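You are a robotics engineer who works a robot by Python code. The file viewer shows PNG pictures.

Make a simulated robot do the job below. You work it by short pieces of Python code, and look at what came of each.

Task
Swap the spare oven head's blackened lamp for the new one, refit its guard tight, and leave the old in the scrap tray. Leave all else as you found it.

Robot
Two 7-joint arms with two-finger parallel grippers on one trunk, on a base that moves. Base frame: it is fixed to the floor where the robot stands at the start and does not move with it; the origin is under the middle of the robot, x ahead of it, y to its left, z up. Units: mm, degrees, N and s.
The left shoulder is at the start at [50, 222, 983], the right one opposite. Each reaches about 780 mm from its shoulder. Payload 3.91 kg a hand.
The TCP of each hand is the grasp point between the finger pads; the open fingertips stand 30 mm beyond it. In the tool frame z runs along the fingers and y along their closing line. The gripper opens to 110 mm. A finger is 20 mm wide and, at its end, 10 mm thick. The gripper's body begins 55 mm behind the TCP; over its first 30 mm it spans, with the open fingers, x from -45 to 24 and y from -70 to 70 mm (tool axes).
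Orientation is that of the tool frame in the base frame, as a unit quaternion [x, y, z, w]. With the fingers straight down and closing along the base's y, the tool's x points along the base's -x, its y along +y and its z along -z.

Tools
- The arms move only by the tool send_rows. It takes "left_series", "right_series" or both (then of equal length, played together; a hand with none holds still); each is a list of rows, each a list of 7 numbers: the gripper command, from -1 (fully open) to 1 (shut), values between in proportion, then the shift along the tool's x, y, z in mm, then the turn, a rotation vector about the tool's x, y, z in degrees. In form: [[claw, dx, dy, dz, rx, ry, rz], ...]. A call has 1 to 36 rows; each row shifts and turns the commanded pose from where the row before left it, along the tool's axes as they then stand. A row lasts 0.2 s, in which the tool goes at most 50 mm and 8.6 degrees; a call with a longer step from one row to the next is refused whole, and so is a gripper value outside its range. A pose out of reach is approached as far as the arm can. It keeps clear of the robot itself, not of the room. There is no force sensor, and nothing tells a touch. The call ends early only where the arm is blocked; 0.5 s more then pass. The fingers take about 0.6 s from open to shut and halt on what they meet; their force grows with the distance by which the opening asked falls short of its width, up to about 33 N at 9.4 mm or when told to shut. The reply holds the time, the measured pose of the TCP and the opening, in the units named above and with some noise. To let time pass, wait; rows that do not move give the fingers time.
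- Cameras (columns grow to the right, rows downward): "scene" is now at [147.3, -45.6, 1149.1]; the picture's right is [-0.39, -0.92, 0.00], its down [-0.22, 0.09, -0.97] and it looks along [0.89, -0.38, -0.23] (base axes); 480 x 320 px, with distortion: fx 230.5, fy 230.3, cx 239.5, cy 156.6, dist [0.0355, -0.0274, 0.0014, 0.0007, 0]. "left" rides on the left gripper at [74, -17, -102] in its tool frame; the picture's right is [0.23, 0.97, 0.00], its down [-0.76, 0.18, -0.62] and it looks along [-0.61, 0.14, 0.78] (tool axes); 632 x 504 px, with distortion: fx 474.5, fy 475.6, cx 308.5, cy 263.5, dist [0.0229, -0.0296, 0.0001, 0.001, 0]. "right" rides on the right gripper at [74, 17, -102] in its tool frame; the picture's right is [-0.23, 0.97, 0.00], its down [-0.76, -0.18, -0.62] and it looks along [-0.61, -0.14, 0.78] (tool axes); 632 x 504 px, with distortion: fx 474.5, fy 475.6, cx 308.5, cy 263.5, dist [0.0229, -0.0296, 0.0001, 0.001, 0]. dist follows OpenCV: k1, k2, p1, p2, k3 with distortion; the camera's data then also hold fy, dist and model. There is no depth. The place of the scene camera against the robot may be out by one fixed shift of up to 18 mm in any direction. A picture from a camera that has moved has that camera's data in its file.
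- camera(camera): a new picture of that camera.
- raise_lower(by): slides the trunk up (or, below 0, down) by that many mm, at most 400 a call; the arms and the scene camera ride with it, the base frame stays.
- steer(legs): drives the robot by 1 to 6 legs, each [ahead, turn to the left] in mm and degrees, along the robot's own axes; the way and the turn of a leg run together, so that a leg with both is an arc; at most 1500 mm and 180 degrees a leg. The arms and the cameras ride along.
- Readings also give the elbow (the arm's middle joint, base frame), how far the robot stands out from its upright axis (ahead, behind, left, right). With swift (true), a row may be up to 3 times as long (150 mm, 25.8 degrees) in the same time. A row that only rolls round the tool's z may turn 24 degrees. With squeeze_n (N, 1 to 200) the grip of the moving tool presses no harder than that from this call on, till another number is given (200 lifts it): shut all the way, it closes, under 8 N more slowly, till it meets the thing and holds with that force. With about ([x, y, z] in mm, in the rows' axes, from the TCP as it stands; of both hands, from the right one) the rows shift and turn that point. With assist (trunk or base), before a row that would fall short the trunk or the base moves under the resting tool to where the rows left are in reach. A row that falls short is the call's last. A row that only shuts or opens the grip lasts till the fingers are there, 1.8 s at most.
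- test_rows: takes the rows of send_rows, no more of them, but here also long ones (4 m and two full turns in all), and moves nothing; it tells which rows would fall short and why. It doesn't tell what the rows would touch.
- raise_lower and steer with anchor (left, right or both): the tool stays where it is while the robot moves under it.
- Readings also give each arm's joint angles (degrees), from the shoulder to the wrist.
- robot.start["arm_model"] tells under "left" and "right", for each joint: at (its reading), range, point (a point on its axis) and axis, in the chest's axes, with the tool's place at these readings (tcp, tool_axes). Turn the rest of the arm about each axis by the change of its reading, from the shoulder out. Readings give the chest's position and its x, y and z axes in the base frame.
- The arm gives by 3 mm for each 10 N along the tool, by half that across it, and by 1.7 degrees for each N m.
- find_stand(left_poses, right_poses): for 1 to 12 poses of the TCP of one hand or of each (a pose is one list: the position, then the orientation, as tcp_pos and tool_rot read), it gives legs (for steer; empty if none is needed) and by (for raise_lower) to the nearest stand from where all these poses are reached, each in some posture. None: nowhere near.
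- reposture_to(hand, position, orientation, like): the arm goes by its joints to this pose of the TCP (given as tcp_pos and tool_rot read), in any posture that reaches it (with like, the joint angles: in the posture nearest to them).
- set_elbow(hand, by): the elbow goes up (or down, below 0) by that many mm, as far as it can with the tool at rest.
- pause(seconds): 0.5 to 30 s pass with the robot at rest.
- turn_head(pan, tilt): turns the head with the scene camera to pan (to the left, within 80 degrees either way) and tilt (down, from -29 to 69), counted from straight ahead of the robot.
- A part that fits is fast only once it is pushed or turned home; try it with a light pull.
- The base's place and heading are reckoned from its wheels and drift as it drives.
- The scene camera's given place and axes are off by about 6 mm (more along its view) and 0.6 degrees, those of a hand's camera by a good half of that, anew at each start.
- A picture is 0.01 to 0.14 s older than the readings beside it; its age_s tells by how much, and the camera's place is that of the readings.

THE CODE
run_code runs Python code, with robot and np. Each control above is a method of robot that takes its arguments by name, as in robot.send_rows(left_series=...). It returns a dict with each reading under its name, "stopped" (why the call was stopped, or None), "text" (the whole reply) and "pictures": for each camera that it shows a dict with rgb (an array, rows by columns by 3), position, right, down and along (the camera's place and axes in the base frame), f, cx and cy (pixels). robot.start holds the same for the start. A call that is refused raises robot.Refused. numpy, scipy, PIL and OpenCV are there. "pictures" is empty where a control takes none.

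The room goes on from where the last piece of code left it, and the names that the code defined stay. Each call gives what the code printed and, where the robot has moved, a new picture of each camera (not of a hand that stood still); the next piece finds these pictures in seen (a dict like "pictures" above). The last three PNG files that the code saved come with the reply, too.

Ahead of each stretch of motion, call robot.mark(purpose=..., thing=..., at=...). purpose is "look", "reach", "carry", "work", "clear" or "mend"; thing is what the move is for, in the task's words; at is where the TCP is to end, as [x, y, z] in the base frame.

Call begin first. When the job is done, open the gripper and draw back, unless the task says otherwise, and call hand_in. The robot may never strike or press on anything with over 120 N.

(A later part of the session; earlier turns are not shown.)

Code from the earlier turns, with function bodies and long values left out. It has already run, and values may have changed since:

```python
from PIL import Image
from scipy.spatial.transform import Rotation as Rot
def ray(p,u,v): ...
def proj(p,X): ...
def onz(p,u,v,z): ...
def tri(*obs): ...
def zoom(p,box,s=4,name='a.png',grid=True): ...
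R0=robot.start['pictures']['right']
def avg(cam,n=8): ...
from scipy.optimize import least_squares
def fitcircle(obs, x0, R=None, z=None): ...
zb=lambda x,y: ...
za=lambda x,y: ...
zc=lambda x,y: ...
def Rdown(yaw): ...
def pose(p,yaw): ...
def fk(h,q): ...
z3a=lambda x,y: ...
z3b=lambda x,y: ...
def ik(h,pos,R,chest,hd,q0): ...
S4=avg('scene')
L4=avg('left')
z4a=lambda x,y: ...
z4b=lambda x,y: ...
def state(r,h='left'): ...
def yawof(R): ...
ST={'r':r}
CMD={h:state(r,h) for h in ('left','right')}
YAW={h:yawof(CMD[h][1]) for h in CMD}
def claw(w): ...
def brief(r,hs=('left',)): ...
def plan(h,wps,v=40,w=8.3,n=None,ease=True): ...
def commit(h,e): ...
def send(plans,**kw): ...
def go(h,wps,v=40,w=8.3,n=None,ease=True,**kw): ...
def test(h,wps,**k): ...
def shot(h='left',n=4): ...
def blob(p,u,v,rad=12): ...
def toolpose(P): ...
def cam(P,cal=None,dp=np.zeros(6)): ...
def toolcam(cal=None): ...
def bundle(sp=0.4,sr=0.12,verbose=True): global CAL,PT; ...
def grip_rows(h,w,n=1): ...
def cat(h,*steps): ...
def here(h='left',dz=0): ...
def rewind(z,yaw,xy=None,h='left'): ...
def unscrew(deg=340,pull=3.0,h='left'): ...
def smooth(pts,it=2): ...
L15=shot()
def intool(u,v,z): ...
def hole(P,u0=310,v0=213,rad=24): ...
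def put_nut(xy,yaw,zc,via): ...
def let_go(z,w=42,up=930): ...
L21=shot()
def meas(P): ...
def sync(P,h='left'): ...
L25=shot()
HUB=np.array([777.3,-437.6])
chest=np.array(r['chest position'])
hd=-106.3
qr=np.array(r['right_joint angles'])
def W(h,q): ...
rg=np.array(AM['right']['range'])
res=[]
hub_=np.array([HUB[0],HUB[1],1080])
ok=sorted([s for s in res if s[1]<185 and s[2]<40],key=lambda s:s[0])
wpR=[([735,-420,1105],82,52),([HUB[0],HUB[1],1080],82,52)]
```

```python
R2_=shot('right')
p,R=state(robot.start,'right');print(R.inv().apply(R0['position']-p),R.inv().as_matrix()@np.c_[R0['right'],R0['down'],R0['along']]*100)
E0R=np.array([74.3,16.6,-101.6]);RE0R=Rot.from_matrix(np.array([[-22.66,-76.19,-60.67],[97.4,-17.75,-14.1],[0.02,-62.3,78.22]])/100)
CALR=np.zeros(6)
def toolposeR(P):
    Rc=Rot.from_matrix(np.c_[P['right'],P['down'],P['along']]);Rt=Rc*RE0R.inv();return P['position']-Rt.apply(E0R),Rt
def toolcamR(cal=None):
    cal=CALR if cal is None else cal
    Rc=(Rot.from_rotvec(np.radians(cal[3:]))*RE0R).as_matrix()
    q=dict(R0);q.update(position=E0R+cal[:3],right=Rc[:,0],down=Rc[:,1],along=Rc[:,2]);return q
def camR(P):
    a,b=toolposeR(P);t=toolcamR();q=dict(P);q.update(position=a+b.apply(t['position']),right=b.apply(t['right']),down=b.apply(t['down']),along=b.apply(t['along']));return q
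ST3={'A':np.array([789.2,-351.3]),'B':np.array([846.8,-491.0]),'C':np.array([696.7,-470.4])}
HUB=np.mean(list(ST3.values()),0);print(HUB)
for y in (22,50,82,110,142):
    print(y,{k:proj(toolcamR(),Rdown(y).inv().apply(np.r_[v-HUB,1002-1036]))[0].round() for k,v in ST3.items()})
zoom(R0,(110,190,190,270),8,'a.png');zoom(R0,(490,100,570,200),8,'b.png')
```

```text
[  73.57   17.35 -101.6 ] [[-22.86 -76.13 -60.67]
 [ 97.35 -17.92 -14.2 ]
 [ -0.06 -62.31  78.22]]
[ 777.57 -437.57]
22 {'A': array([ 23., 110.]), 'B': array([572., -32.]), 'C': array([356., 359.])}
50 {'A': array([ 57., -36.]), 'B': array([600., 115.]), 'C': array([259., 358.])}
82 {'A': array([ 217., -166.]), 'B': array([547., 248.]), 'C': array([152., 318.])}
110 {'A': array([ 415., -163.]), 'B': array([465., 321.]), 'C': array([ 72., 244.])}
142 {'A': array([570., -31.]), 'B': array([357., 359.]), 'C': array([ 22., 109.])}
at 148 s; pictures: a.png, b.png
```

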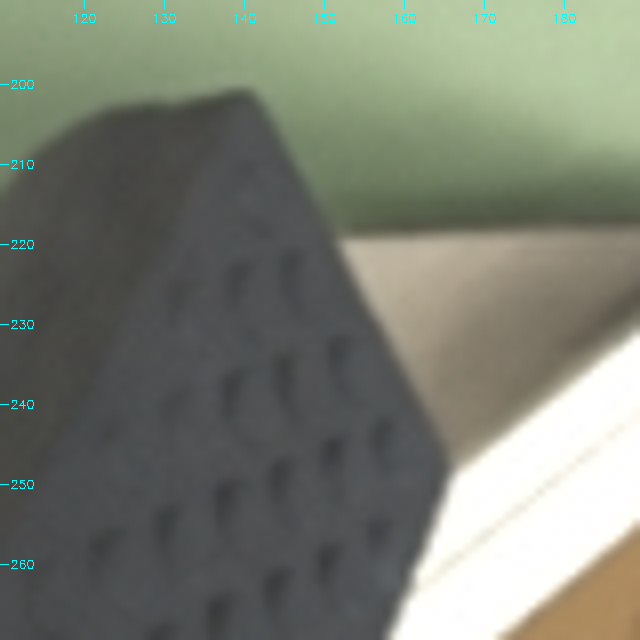

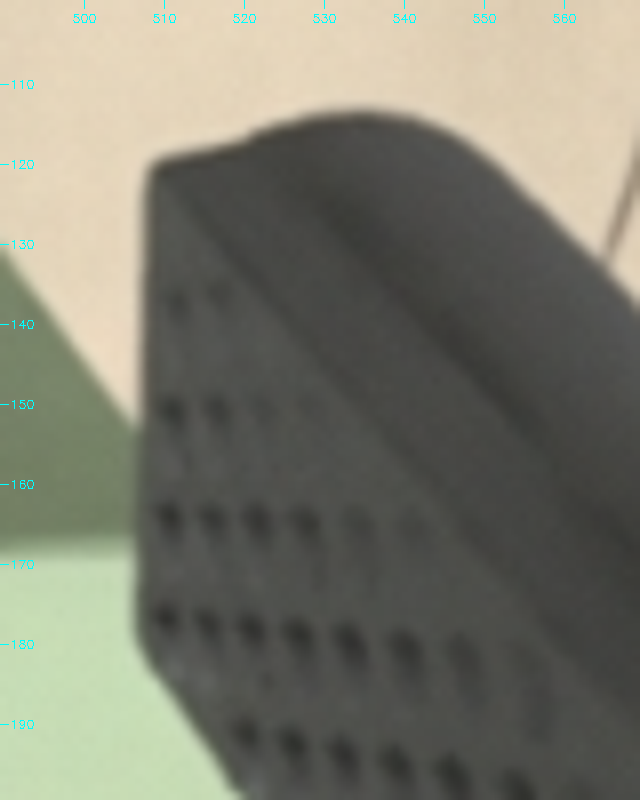

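```python
FR=[((10,-54.9,30),(141,200)),((-10,-54.9,30),(166,248)),((10,54.9,30),(508,119.5)),((-10,54.9,30),(506.3,180)),((10,-33.05,30),(207,186)),((-10,-33.05,30),(227.5,236)),((10,33.05,30),(428.5,137))]
s=least_squares(lambda c:np.concatenate([c[:3]/3,c[3:]/0.3]+[(proj(toolcamR(c),X)[0]-uv)/1.5 for X,uv in FR]),np.zeros(6));CALR=s.x;print(CALR,s.fun[6:]*1.5)
def reach_ok(h,rows):
    t=robot.test_rows(**{h+'_series':rows})['text']
    if 'every row is in reach' not in t: raise RuntimeError(t)
_send=send
def send(plans,**kw):
    for h in plans: reach_ok(h,plans[h][0])
    return _send(plans,**kw)
robot.mark(purpose='reach',thing='guard',at=[HUB[0],HUB[1],1036])
r=go('right',[([735,-420,1105],87,54),([HUB[0],HUB[1],1080],88,54)])
R3=shot('right');zoom(R3,(230,70,400,240),6,'a.png');print(toolposeR(R3)[0])
```

```text
[-2.16 -3.49  4.24 -0.01 -0.08  0.15] [-0.71 -1.32  0.92  1.19 -0.21 -0.48 -0.28  1.97 -0.01 -1.65  1.4   0.95
 -1.03 -0.47]
right t 150.2 p [ 777.3 -438.2 1079.4] yaw 87.7 tilt [-0.32  0.01] w 54.1 q [114.    0.6 -95.   92.8 113.8 -84.7  76.1] err [-0.27 -0.63 -0.6 ] yawerr -0.3 stopped None
[ 777.76 -437.96 1080.86]
at 150 s; pictures: scene, right, a.png
```

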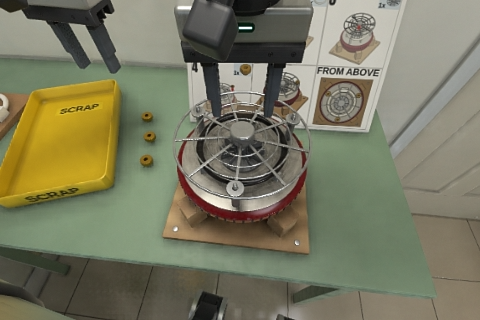

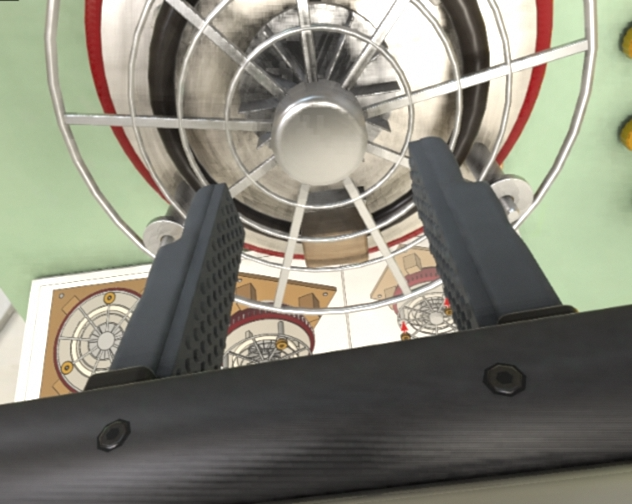

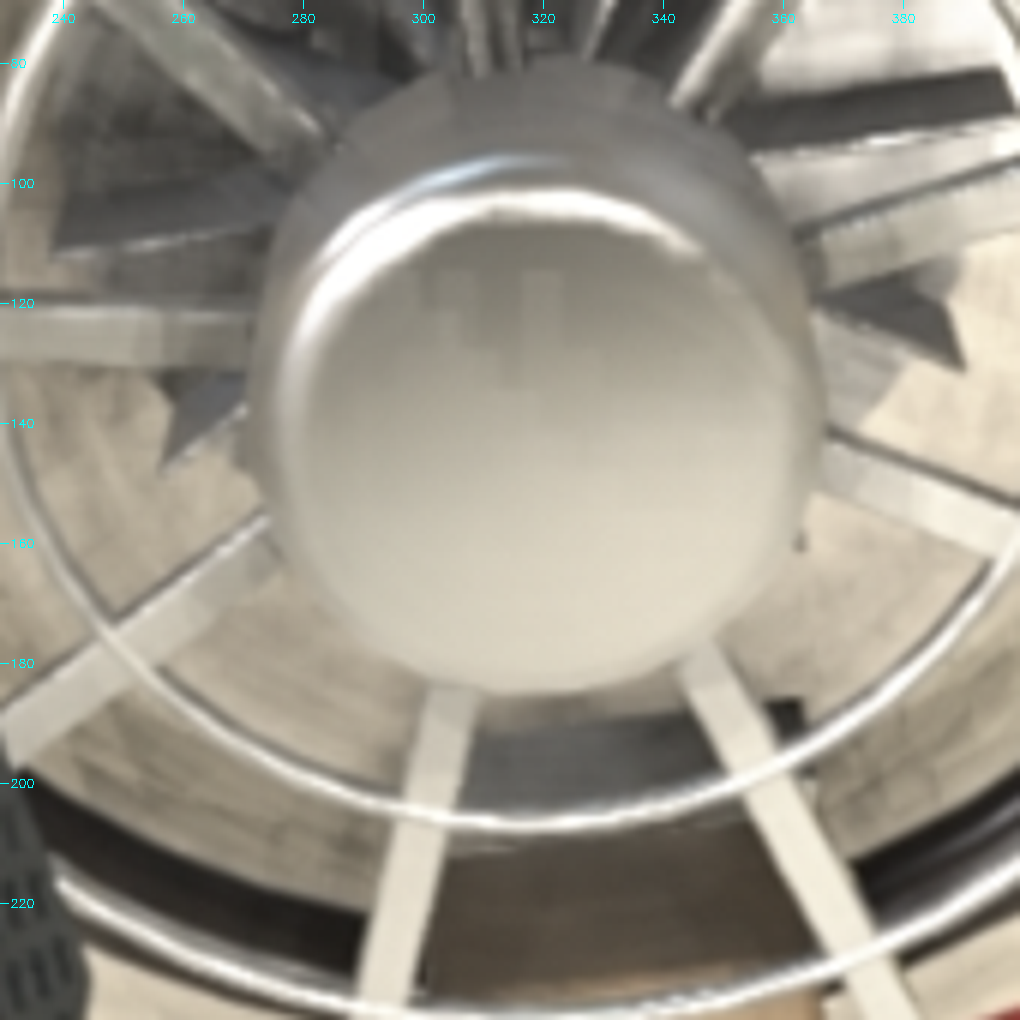

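```python
d=onz(toolcamR(),318.8,143.0,1080.1-1017);print(d)
print('hub by left cam',tri((cam(L15),116,222),(cam(L21),525,206),(cam(L25),70,256)))
hb=(CMD['right'][0]+CMD['right'][1].apply(d))[:2];print(hb)
hb=(hb+HUB)/2
r=go('right',[([hb[0],hb[1],1036],88,54)],v=18)
R4=shot('right');zoom(R4,(220,120,420,300),5,'a.png');print(toolposeR(R4)[0],proj(toolcamR(),[[0,0,19],[0,17.5,21],[0,-17.5,21]]))
```

```text
[ 0.41  0.1  63.1 ]
hub by left cam (array([ 778.48, -436.39, 1013.7 ]), [1.8, 2.1, 0.7])
[ 777.68 -437.16]
right t 151.4 p [ 777.3 -437.8 1036.3] yaw 88.1 tilt [0. 0.] w 54.1 q [109.7   0.3 -98.5  95.2 109.1 -80.4  77.4] err [-0.32 -0.43  0.3 ] yawerr 0.1 stopped None
[ 777.62 -437.93 1036.31] [[321.42 209.94]
 [381.17 194.12]
 [263.58 217.9 ]]
at 151 s; pictures: scene, right, a.png
```

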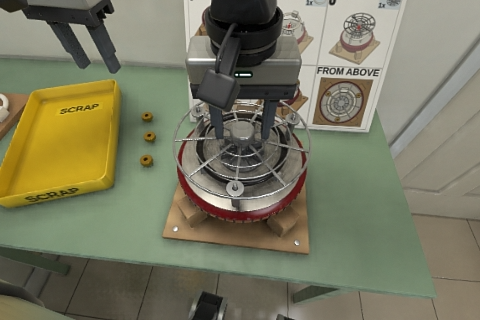

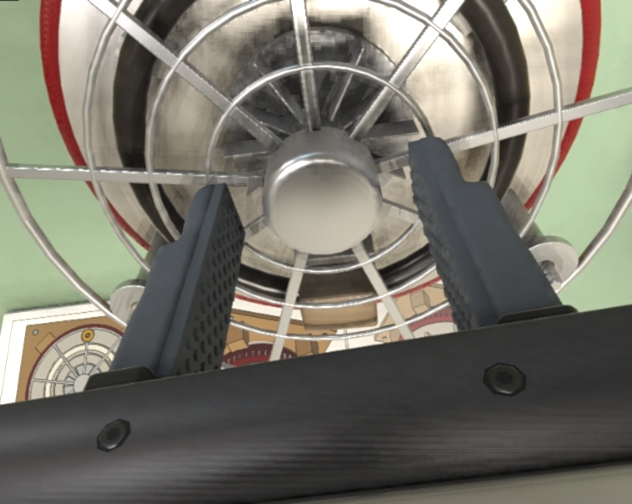

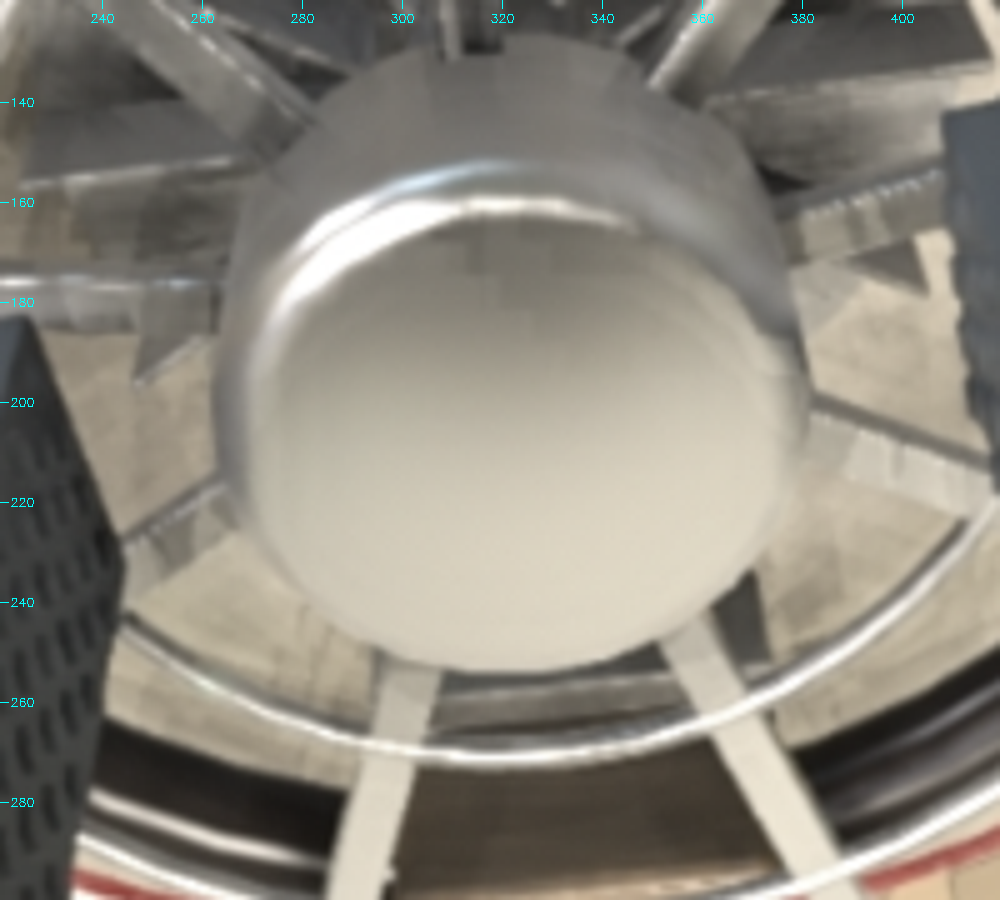

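```python
robot.mark(purpose='carry',thing='guard',at=[500,-335,1085])
r=send({'right':cat('right',lambda:plan('right',[([hb[0],hb[1],1034.7],None,42)],n=1),lambda:grip_rows('right',0))})
RG0=shot('right');SG0=avg('scene',4);GSEAT=(CMD['right'][0].copy(),88);print(toolposeR(RG0)[0])
Image.fromarray(RG0['rgb']).save('a.png')
r=go('right',[([hb[0],hb[1],1060],None,None)],v=7)
RG1=shot('right');SG1=avg('scene',4);print(toolposeR(RG1)[0])
```

```text
right t 152.5 p [ 777.4 -437.8 1036.4] yaw 88.1 tilt [0. 0.] w 33.5 q [109.7   0.3 -98.5  95.2 109.1 -80.4  77.4] err [-0.22 -0.43  1.7 ] yawerr 0.1 stopped None
[ 777.72 -437.97 1036.34]
right t 153.8 p [ 777.4 -436.4 1060. ] yaw 88.1 tilt [0. 0.] w 33.6 q [111.5   0.7 -96.   94.2 111.2 -83.2  76.7] err [-0.22  0.97  0.  ] yawerr 0.1 stopped None
[ 777.14 -437.13 1061.52]
at 154 s; pictures: scene, right, a.png
```

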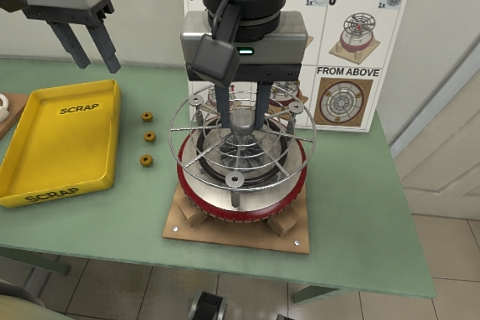

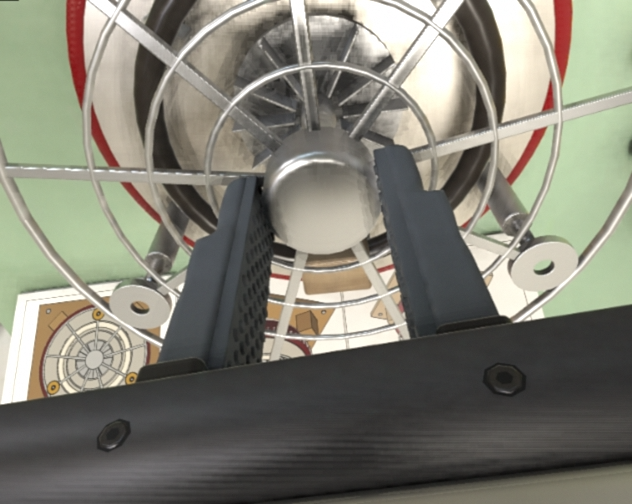

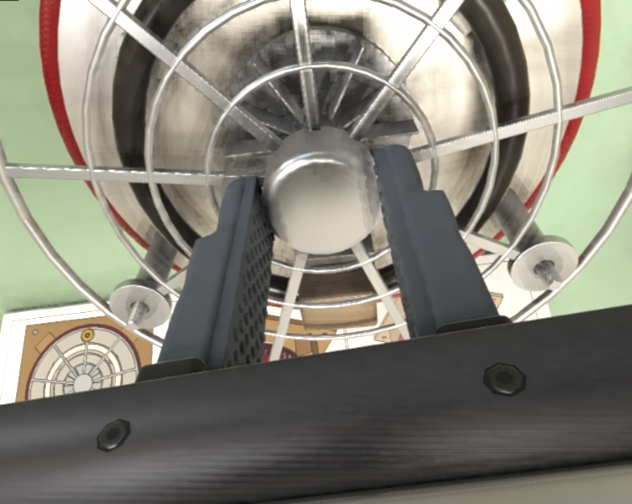

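```python
CAP=np.array([768.8,-503.0])
wpR=[([760,-432,1078],88,None),([560,-355,1085],88,None),([480,-325,1085],88,None)]
robot.mark(purpose='carry',thing='guard',at=[480,-325,1085])
r=go('right',wpR,v=35)
S6=avg('scene',6);zoom(S6,(170,85,310,225),9,'a.png')
```

```text
right t 156.5 p [ 480.  -324.2 1084.6] yaw 88.2 tilt [0. 0.] w 33.6 q [117.4  65.7 -97.  129.6 110.1 -96.7  49.9] err [ 0.   0.8 -0.4] yawerr 0.2 stopped None
at 156 s; pictures: scene, right, a.png
```

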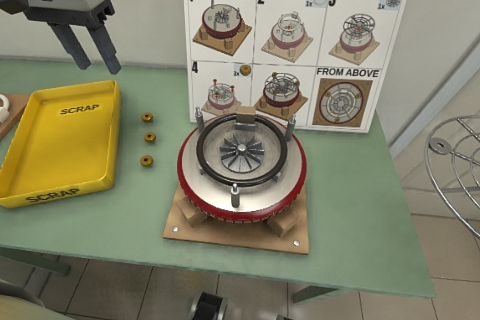

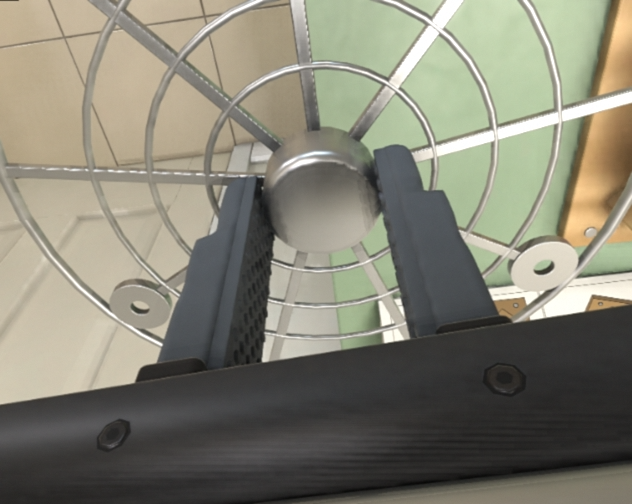

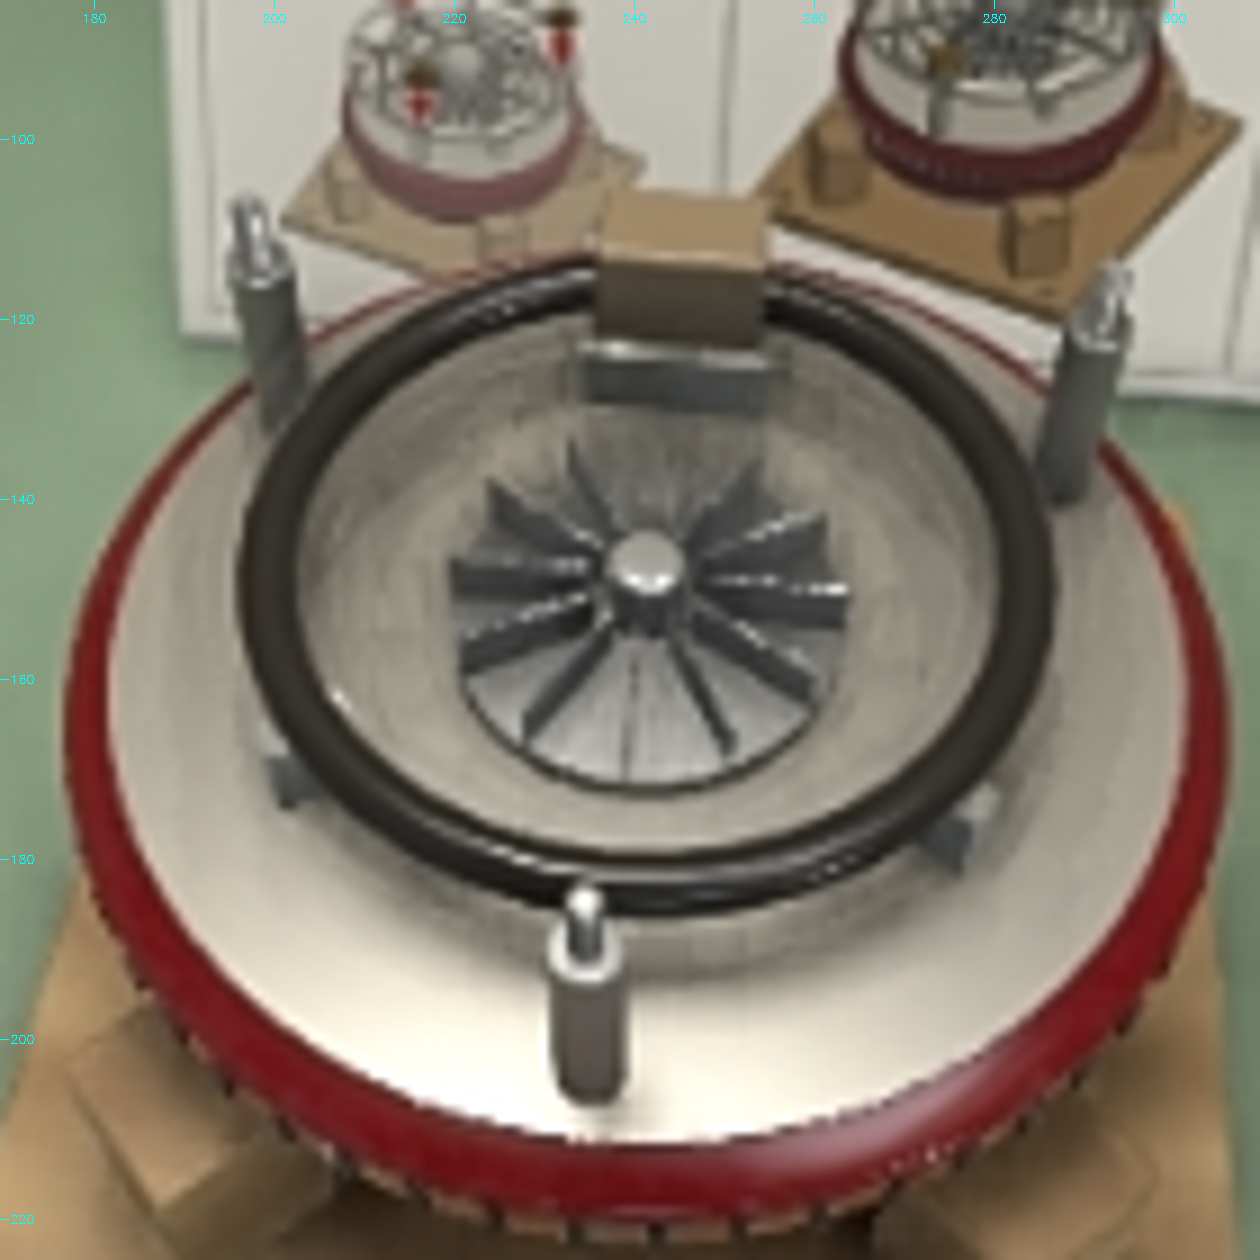

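```python
def tl(wps): 
    rows=plan('left',wps,v=90,w=25,ease=False)[0];print(len(rows),robot.test_rows(left_series=rows)['text'])
tl([([769,-503,1065],172,None),([769,-503,1010],172,None),([769,-503,1080],172,None),([1130,-560,1000],180,None),([1130,-560,905],180,None),([1130,-560,1000],180,None),([1338,-622,960],84,None),([1338,-622,900],84,None),([1338,-622,980],84,None),([769,-503,1080],172,None)])
tl([([769,-503,1065],352,None),([769,-503,1010],352,None)])
tl([([1338,-622,960],264,None),([1338,-622,900],264,None)])
tl([([1338,-622,960],84,None),([1338,-622,900],84,None)])
ql=np.array(r['left_joint angles'])
for y in (84,264):
    print(ik('left',[1338,-622,900],Rdown(y),chest,hd,np.array([90,60,-110,50,-90,60,-160 if y<100 else 20.])))
```

```text
24 left hand would fall short: row 16, 17, 18 (row 16: joint 7 at its end (1 is at the shoulder); short by 50.0 mm and 17.0 degrees; another posture of the arm reaches the last pose; with assist the robot looks for a place from which the rows are in reach)
12 every row is in reach
9 every row is in reach
5 left hand would fall short: row 3, 4, 5 (row 3: joint 7 at its end (1 is at the shoulder); short by 41.0 mm and 1.0 degrees; another posture of the arm reaches the last pose; with assist the robot looks for a place from which the rows are in reach)
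(array([ 123.72,   83.47, -146.74,   71.66,  -90.  ,   65.57, -172.  ]), np.float64(56.6))
(array([  87.32,   77.36, -108.13,   47.43,  -76.07,   74.47,  -21.43]), np.float64(0.0))
at 156 s; pictures: scene
```

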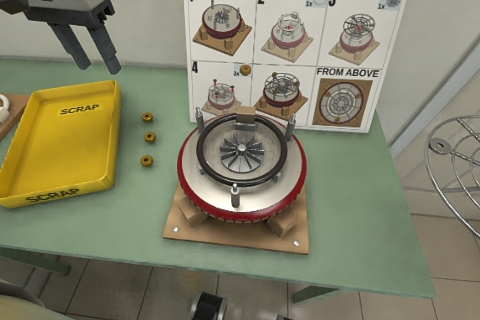

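```python
p,R=state(r,'left');CMD['left']=(p,Rdown(yawof(R)));YAW['left']=yawof(R)
robot.mark(purpose='reach',thing='blackened lamp',at=[CAP[0],CAP[1],1008])
r=go('left',[([940,-550,1082],160,44),([810,-512,1082],305,42),([CAP[0],CAP[1],1065],352.3,42)],v=30,w=21,swift=True)
L28=shot();print(toolpose(L28)[0]);zoom(L28,(190,0,440,220),5,'a.png')
```

```text
left t 159.8 p [ 768.4 -503.2 1064.4] yaw -7.6 tilt [-0.01 -0.11] w 42.6 q [ 126.2   26.6 -118.1  104.8  -60.4   73.9  164.5] err [-0.4 -0.2 -0.6] yawerr 0.1 stopped None
[ 767.   -502.97 1064.39]
at 160 s; pictures: scene, left, a.png
```

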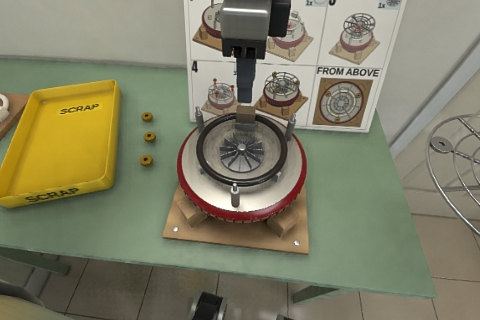

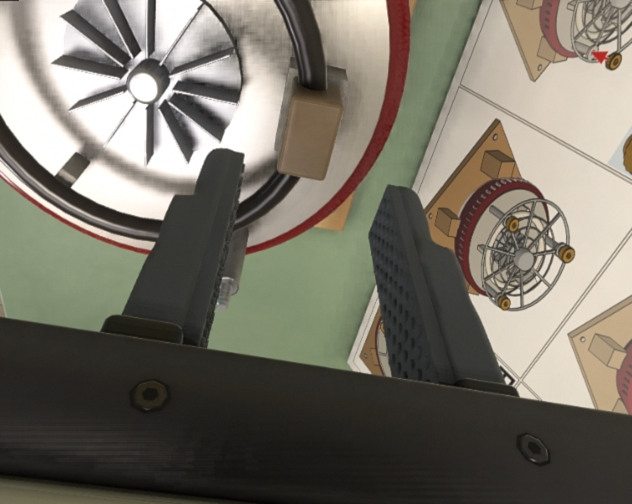

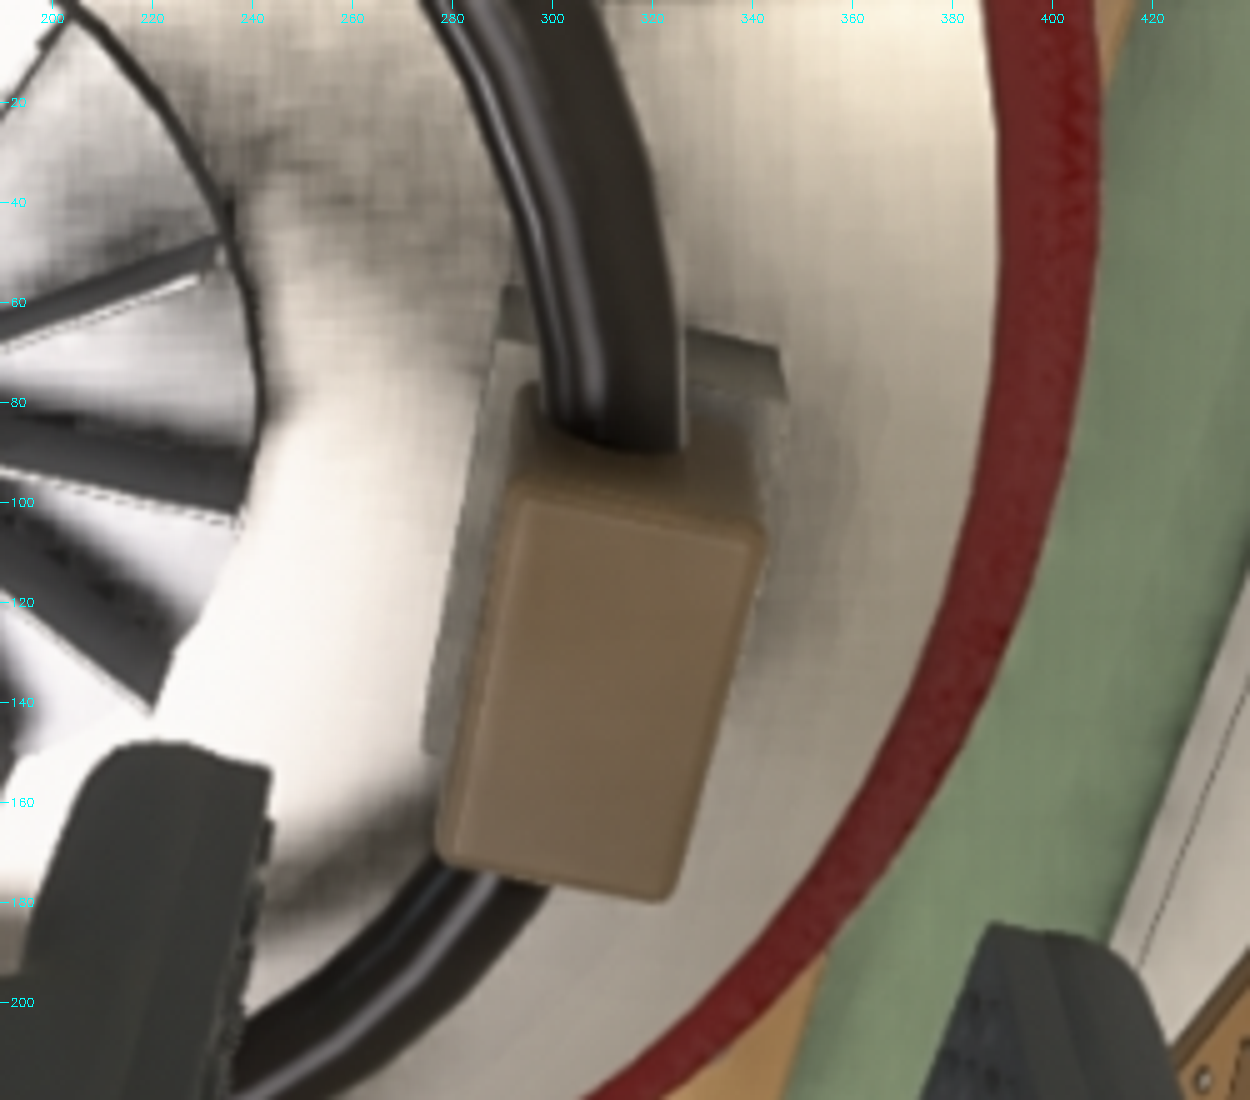

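```python
cc=[(290.5,95.9),(343.5,104.9),(323.1,180.9),(275.9,171.9)]
print(tri((cam(L28),*cc[0]),(cam(L4),502,98.5)),tri((cam(L28),*cc[3]),(cam(L4),443,93)))
print(tri((cam(L28),*cc[1]),(camR(R3),369,262)),tri((cam(L28),*cc[2]),(camR(R3),306,270)))
def rect(cc,z):
    Q=np.array([intool(u,v,z) for u,v in cc]);c=Q.mean(0)
    ex=(Q[0]+Q[1]-Q[2]-Q[3])/2;ey=(Q[1]+Q[2]-Q[0]-Q[3])/2
    return c,np.linalg.norm(ex),np.linalg.norm(ey),np.degrees(np.arctan2(ex[1],ex[0])),np.degrees(np.arctan2(-ey[0],ey[1]))
for zt in (988,990,992): print(zt,rect(cc,1064.4-zt))
c=rect(cc,1064.4-990)[0]
print('cap bottom edge z', [ (z,proj(toolcam(),intool(*cc[0],74.4)+[0,0,z])[0]) for z in (18,20,22,24)])
zoom(R3,(280,190,400,290),8,'a.png')
```

```text
(array([ 783.27, -494.65,  995.4 ]), [0.0, 0.0]) (array([ 752.23, -491.  ,  992.94]), [0.1, 0.1])
(array([ 782.98, -513.1 ,  997.03]), [0.4, 0.4]) (array([ 752.31, -509.66,  996.87]), [0.1, 0.1])
988 (array([-2.62,  0.02, 76.4 ]), np.float64(31.701180414453997), np.float64(19.667659660977662), np.float64(-0.8388882957392385), np.float64(-2.3445632217243015))
990 (array([-1.74, -0.18, 74.4 ]), np.float64(31.33517695710151), np.float64(19.44058826048597), np.float64(-0.8388882957392391), np.float64(-2.344563221724299))
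992 (array([-0.86, -0.38, 72.4 ]), np.float64(30.969173499749015), np.float64(19.213516859994275), np.float64(-0.8388882957392345), np.float64(-2.3445632217243064))
cap bottom edge z [(18, array([291.94,  79.61])), (20, array([292.08,  77.95])), (22, array([292.23,  76.32])), (24, array([292.37,  74.72]))]
at 160 s; pictures: a.png
```

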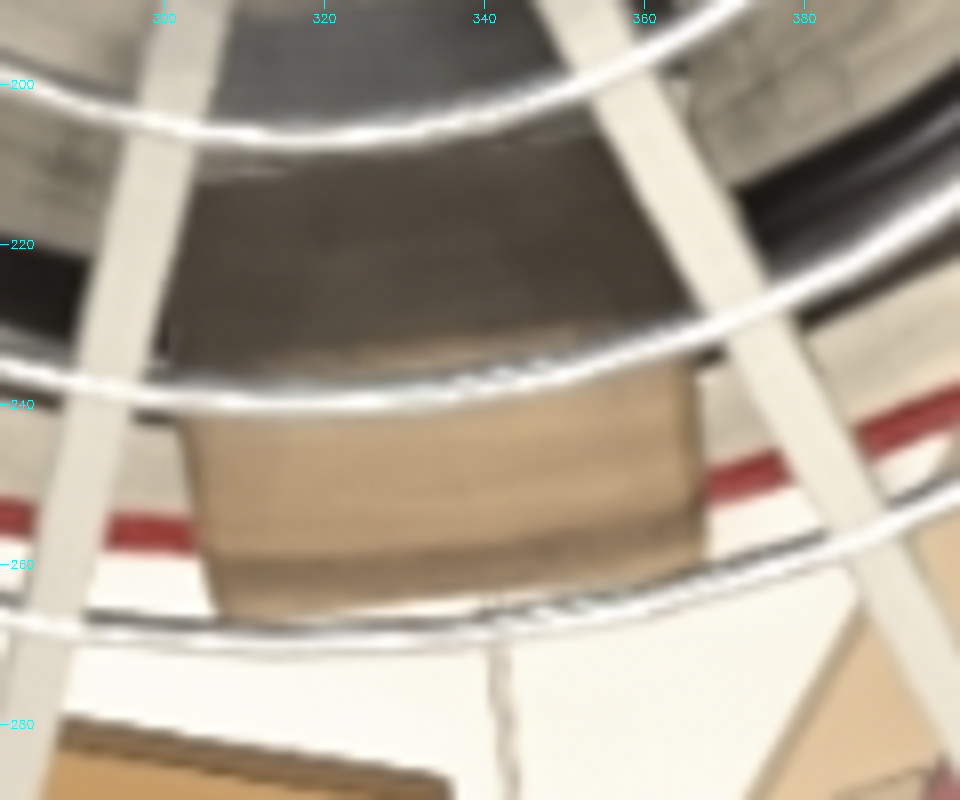

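```python
d=rect(cc,1064.4-994.5)[0];cp=(CMD['left'][0]+CMD['left'][1].apply(d))[:2];print(d,cp)
r=go('left',[([cp[0],cp[1],1008.5],352.8,36)],v=18)
L29=shot();print(toolpose(L29)[0]);zoom(L29,(210,110,410,310),6,'a.png')
```

```text
[ 0.23 -0.63 69.9 ] [ 769.11 -502.41]
left t 161.1 p [ 767.9 -503.7 1008.8] yaw -7.2 tilt [0.01 0.11] w 36.3 q [ 121.8   25.  -123.   107.   -65.6   66.2  167.5] err [-1.21 -1.29  0.3 ] yawerr -0.0 stopped None
[ 769.17 -502.84 1006.93]
at 161 s; pictures: scene, left, a.png
```

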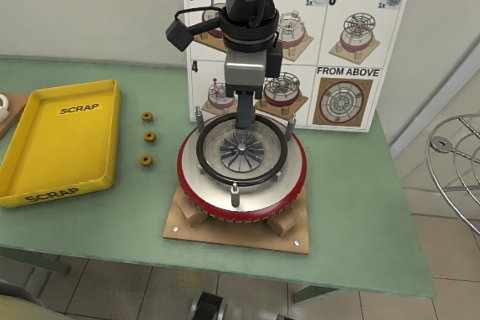

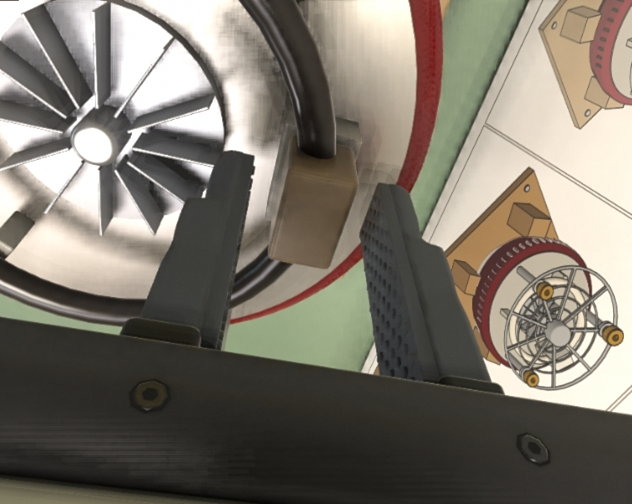

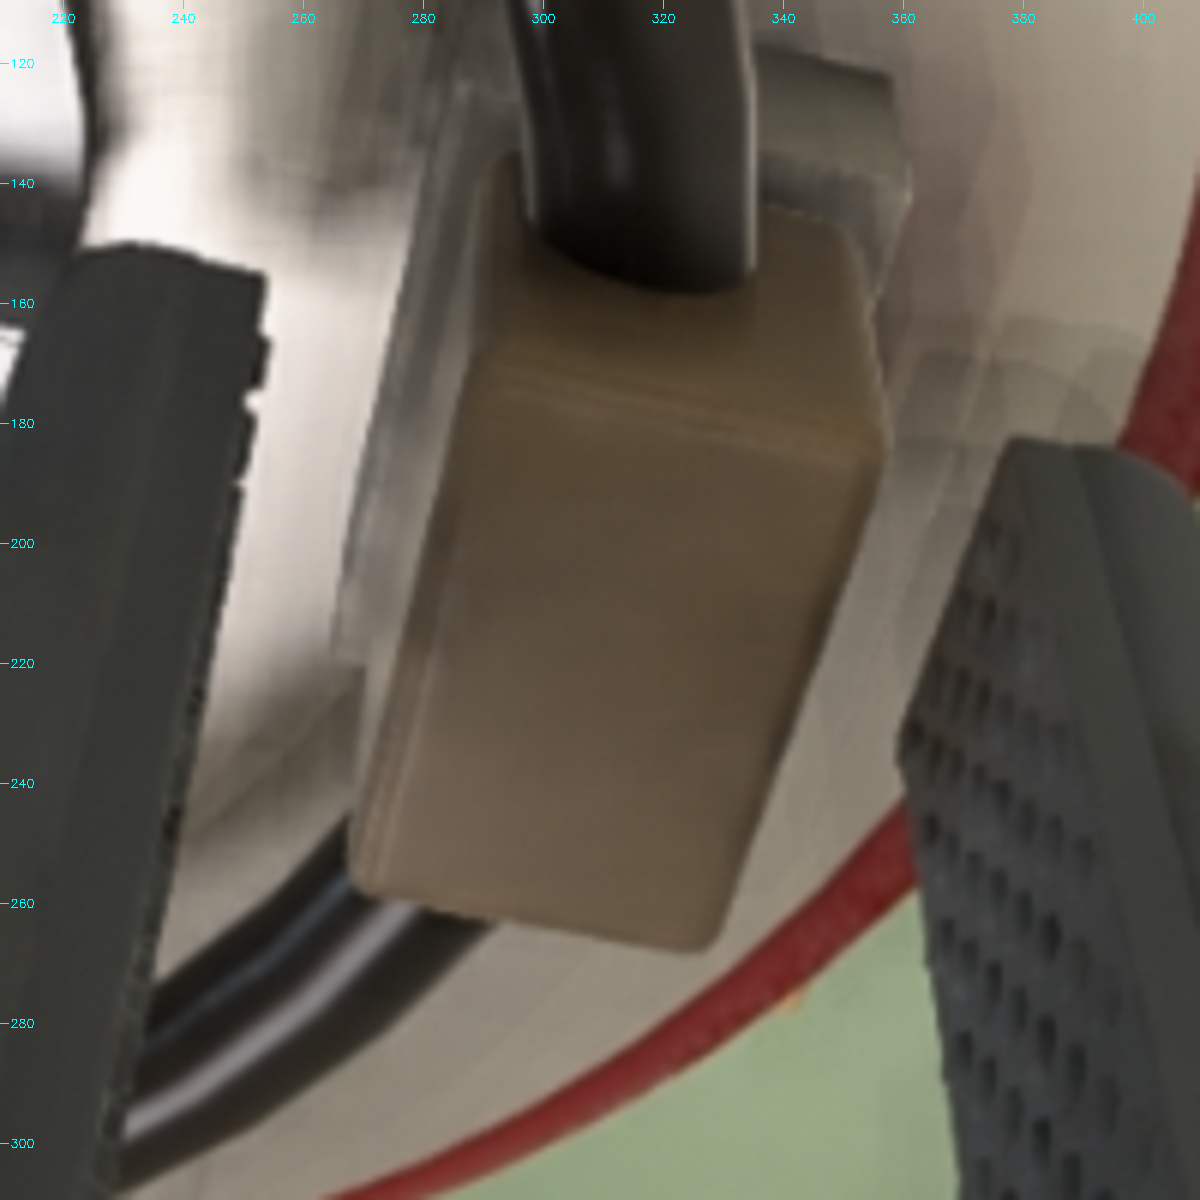

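```python
cc2=[(289.2,167.8),(358.2,182),(328.2,269.2),(266.5,257.5)]
for z in (12,14,16,18): print(z,rect(cc2,z))
print([tri((cam(L28),*a),(cam(L29),*b))[0] for a,b in zip(cc,cc2)])
```

```text
12 (array([ 2.57, -0.47, 12.  ]), np.float64(29.737832029765304), np.float64(18.366534082588416), np.float64(0.7690334650351072), np.float64(0.06286717584944526))
14 (array([ 1.27, -0.16, 14.  ]), np.float64(30.284338400596063), np.float64(18.704064669087398), np.float64(0.7690334650351116), np.float64(0.06286717584941602))
16 (array([-0.02,  0.15, 16.  ]), np.float64(30.83084477142683), np.float64(19.041595255586383), np.float64(0.7690334650351061), np.float64(0.06286717584944126))
18 (array([-1.32,  0.46, 18.  ]), np.float64(31.377351142257588), np.float64(19.37912584208536), np.float64(0.7690334650351137), np.float64(0.06286717584939211))
[array([ 773.5 , -495.16,  967.68]), array([ 775.35, -516.19,  976.47]), array([ 741.44, -511.84,  977.03]), array([ 742.23, -490.68,  974.36])]
at 161 s; pictures: none, as the robot has not moved
```

```python
S7=avg('scene',6)
known=[(np.r_[ST3['A'],1018.4],z4a(602,815)),(np.r_[ST3['B'],1018.4],z4a(294,189)),(np.r_[ST3['C'],1018.4],z4a(1080,249)),
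 (np.array([895.8,-611.2,852]),(189.5,121.5)),(np.array([975.2,-493.8,864]),(146,159.0)),(np.array([980.6,-559.6,864]),(150,135.5))]
def camS(P,c=None):
    c=CALS if c is None else c
    Rr=Rot.from_rotvec(np.radians(c[3:]));q=dict(P);q.update(position=S4['position']+c[:3],right=Rr.apply(S4['right']),down=Rr.apply(S4['down']),along=Rr.apply(S4['along']));return q
s=least_squares(lambda c:np.concatenate([c[:3]/10,c[3:]/0.7]+[(proj(camS(S4,c),X)[0]-uv)/(0.3 if i<3 else 1) for i,(X,uv) in enumerate(known)]),np.zeros(6));CALS=s.x;print(CALS,s.fun[6:])
z6=lambda x,y:(170+x/9-.5,85+y/9-.5)
sc=[z6(598,255),z6(607,190),z6(770,200),z6(766,265)]
for a,b_,c_ in zip(sc,cc,cc2): print(tri((camS(S6),*a),(cam(L28),*b_)),tri((camS(S6),*a),(cam(L29),*c_)))
print('cap bottom',tri((camS(S6),*z6(600,338)),(cam(L29),290,135)),'socket top',tri((camS(S6),*z6(582,355)),(cam(L28),288,67)))
```

```text
[ 5.78 -3.72  5.02  0.21  0.09 -0.32] [-0.11 -0.17 -0.11  0.06  0.14  0.08  0.87  0.09 -0.01  0.32 -0.47 -0.19]
(array([ 784.04, -494.23,  993.83]), [1.3, 1.3]) (array([ 785.41, -495.81,  991.26]), [0.3, 0.3])
(array([ 782.03, -513.37,  992.07]), [1.3, 1.3]) (array([ 783.08, -514.47,  990.3 ]), [0.1, 0.1])
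(array([ 751.31, -509.54,  992.56]), [1.4, 1.4]) (array([ 752.29, -510.49,  990.52]), [0.1, 0.1])
(array([ 753.65, -490.8 ,  993.77]), [1.0, 1.0]) (array([ 754.79, -491.64,  991.49]), [0.7, 0.7])
cap bottom (array([ 785.18, -495.27,  969.78]), [0.2, 0.2]) socket top (array([ 786.95, -492.16,  969.6 ]), [1.8, 1.8])
at 161 s; pictures: none, as the robot has not moved
```

```python
robot.mark(purpose='work',thing='blackened lamp',at=[cp[0],cp[1],1035])
r=send({'left':grip_rows('left',0)})
LS0=shot();SS0=avg('scene',4);LSEAT=(CMD['left'][0].copy(),YAW['left']);print(toolpose(LS0)[0])
r=go('left',[([cp[0],cp[1],1035],None,None)],v=4)
LS1=shot();SS1=avg('scene',6);print(toolpose(LS1)[0]);zoom(LS1,(210,60,410,310),5,'a.png');zoom(SS1,(190,80,300,190),10,'b.png')
```

```text
left t 161.7 p [ 767.9 -504.  1008.8] yaw -7.2 tilt [ 0. -0.] w 19.1 q [ 121.8   25.  -123.   107.   -65.7   66.2  167.6] err [-1.21 -1.59  0.3 ] yawerr -0.0 stopped None
[ 769.15 -503.15 1006.95]
left t 163.6 p [ 768.  -504.  1035.4] yaw -7.2 tilt [ 0. -0.] w 19.1 q [ 124.3   25.7 -121.   106.3  -62.9   69.6  166.3] err [-1.11 -1.59  0.4 ] yawerr -0.0 stopped None
[ 769.09 -502.22 1034.42]
at 164 s; pictures: scene, left, a.png, b.png
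```

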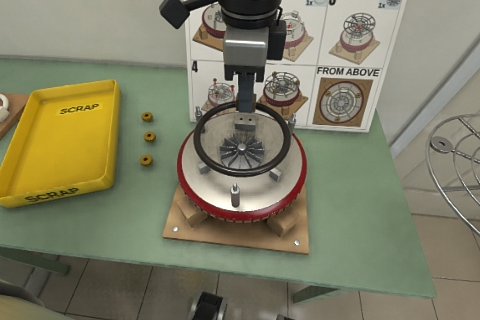

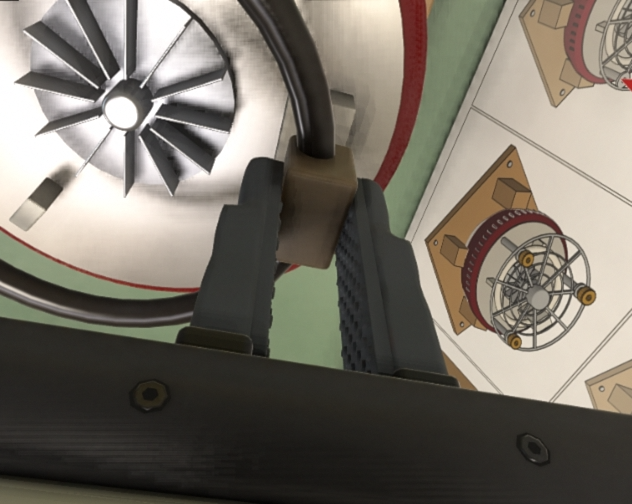

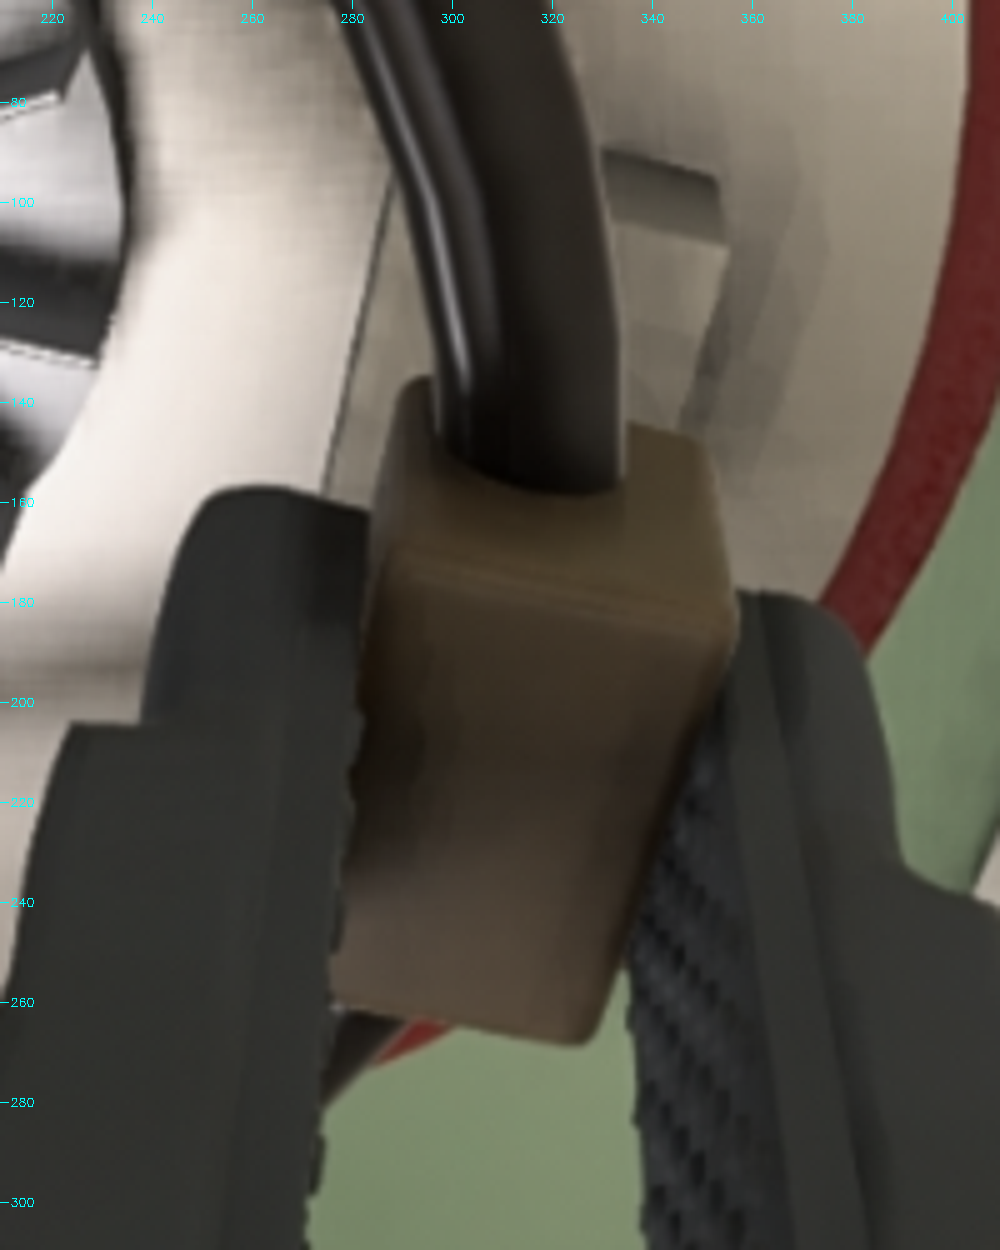

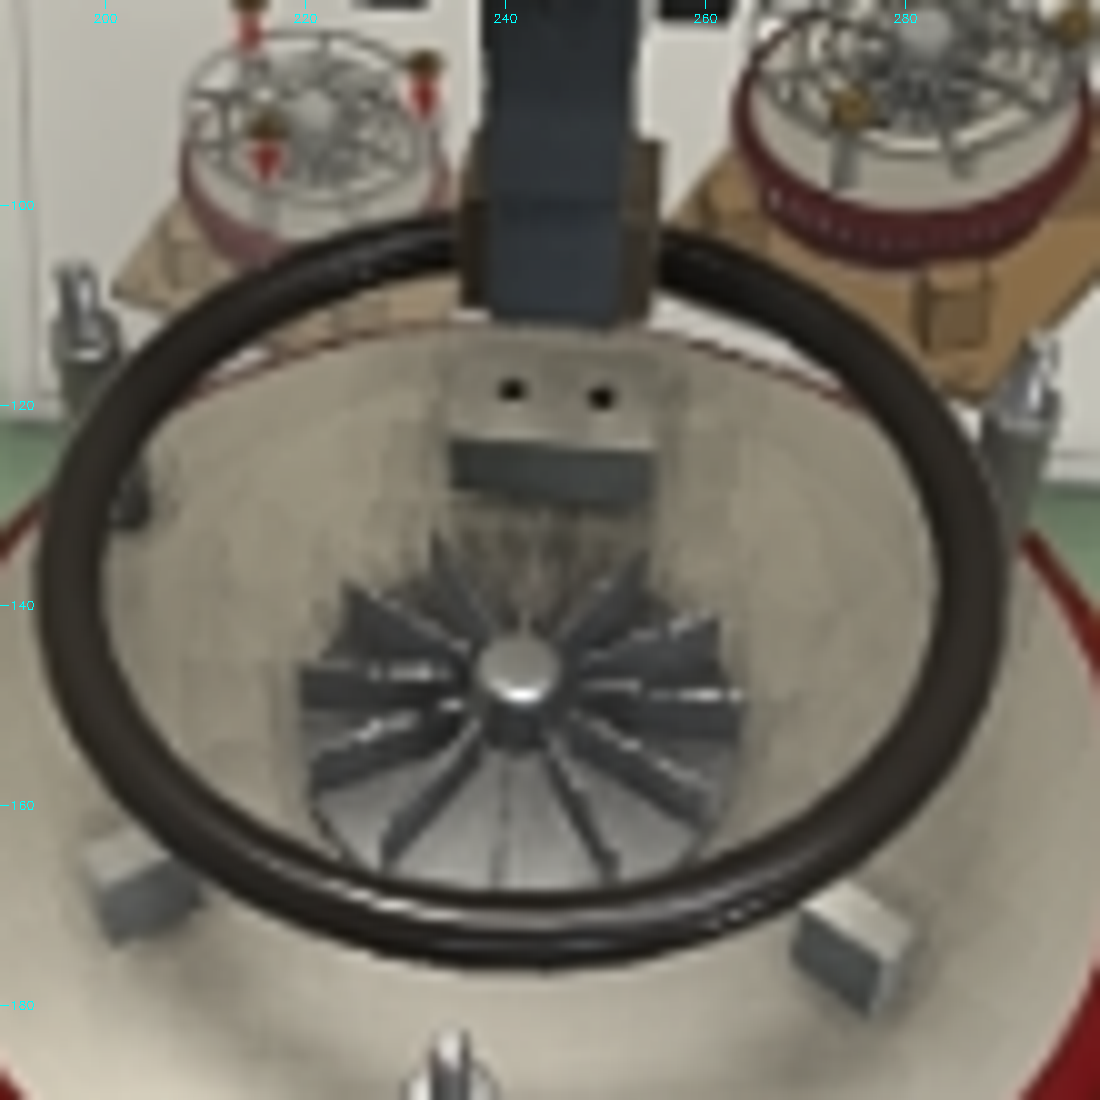

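```python
print([onz(camS(S6),*uv,886) for uv in [(108,177),(0,196),(117,80),(33,91)]])
print('holes',onz(camS(SS1),190+51.2-.5,80+38.9-.5,969.8),onz(camS(SS1),190+60.1-.5,80+39.7-.5,969.8))
Image.fromarray(np.hstack([LS0['rgb'],((LS0['rgb']//2+LS1['rgb']//2))])).save('c.png')
robot.mark(purpose='carry',thing='blackened lamp',at=[1126,-607,903])
r=send({'left':cat('left',lambda:plan('left',[([cp[0],cp[1],1072],None,None)],v=19,ease=False),lambda:plan('left',[([800,-512,1088],None,None),([1000,-570,1080],345,None),([1100,-600,1030],340,None),([1126,-607,945],340,None)],v=32))})
L30=shot();S8=avg('scene',6);zoom(S8,(0,60,140,220),8,'a.png')
```

```text
[array([1027.33, -440.3 ,  886.  ]), array([1209.29, -406.65,  886.  ]), array([1089.24, -730.34,  886.  ]), array([1285.45, -692.84,  886.  ])]
holes [ 776.87 -503.94  969.8 ] [ 761.25 -501.57  969.8 ]
left t 167.6 p [1127.  -608.1  944.8] yaw -19.8 tilt [0.02 0.11] w 19.1 q [ 113.1   77.9 -124.    93.   -85.7   78.5   99.7] err [ 1.  -1.1 -0.2] yawerr 0.2 stopped None
at 168 s; pictures: scene, left, c.png, a.png
```

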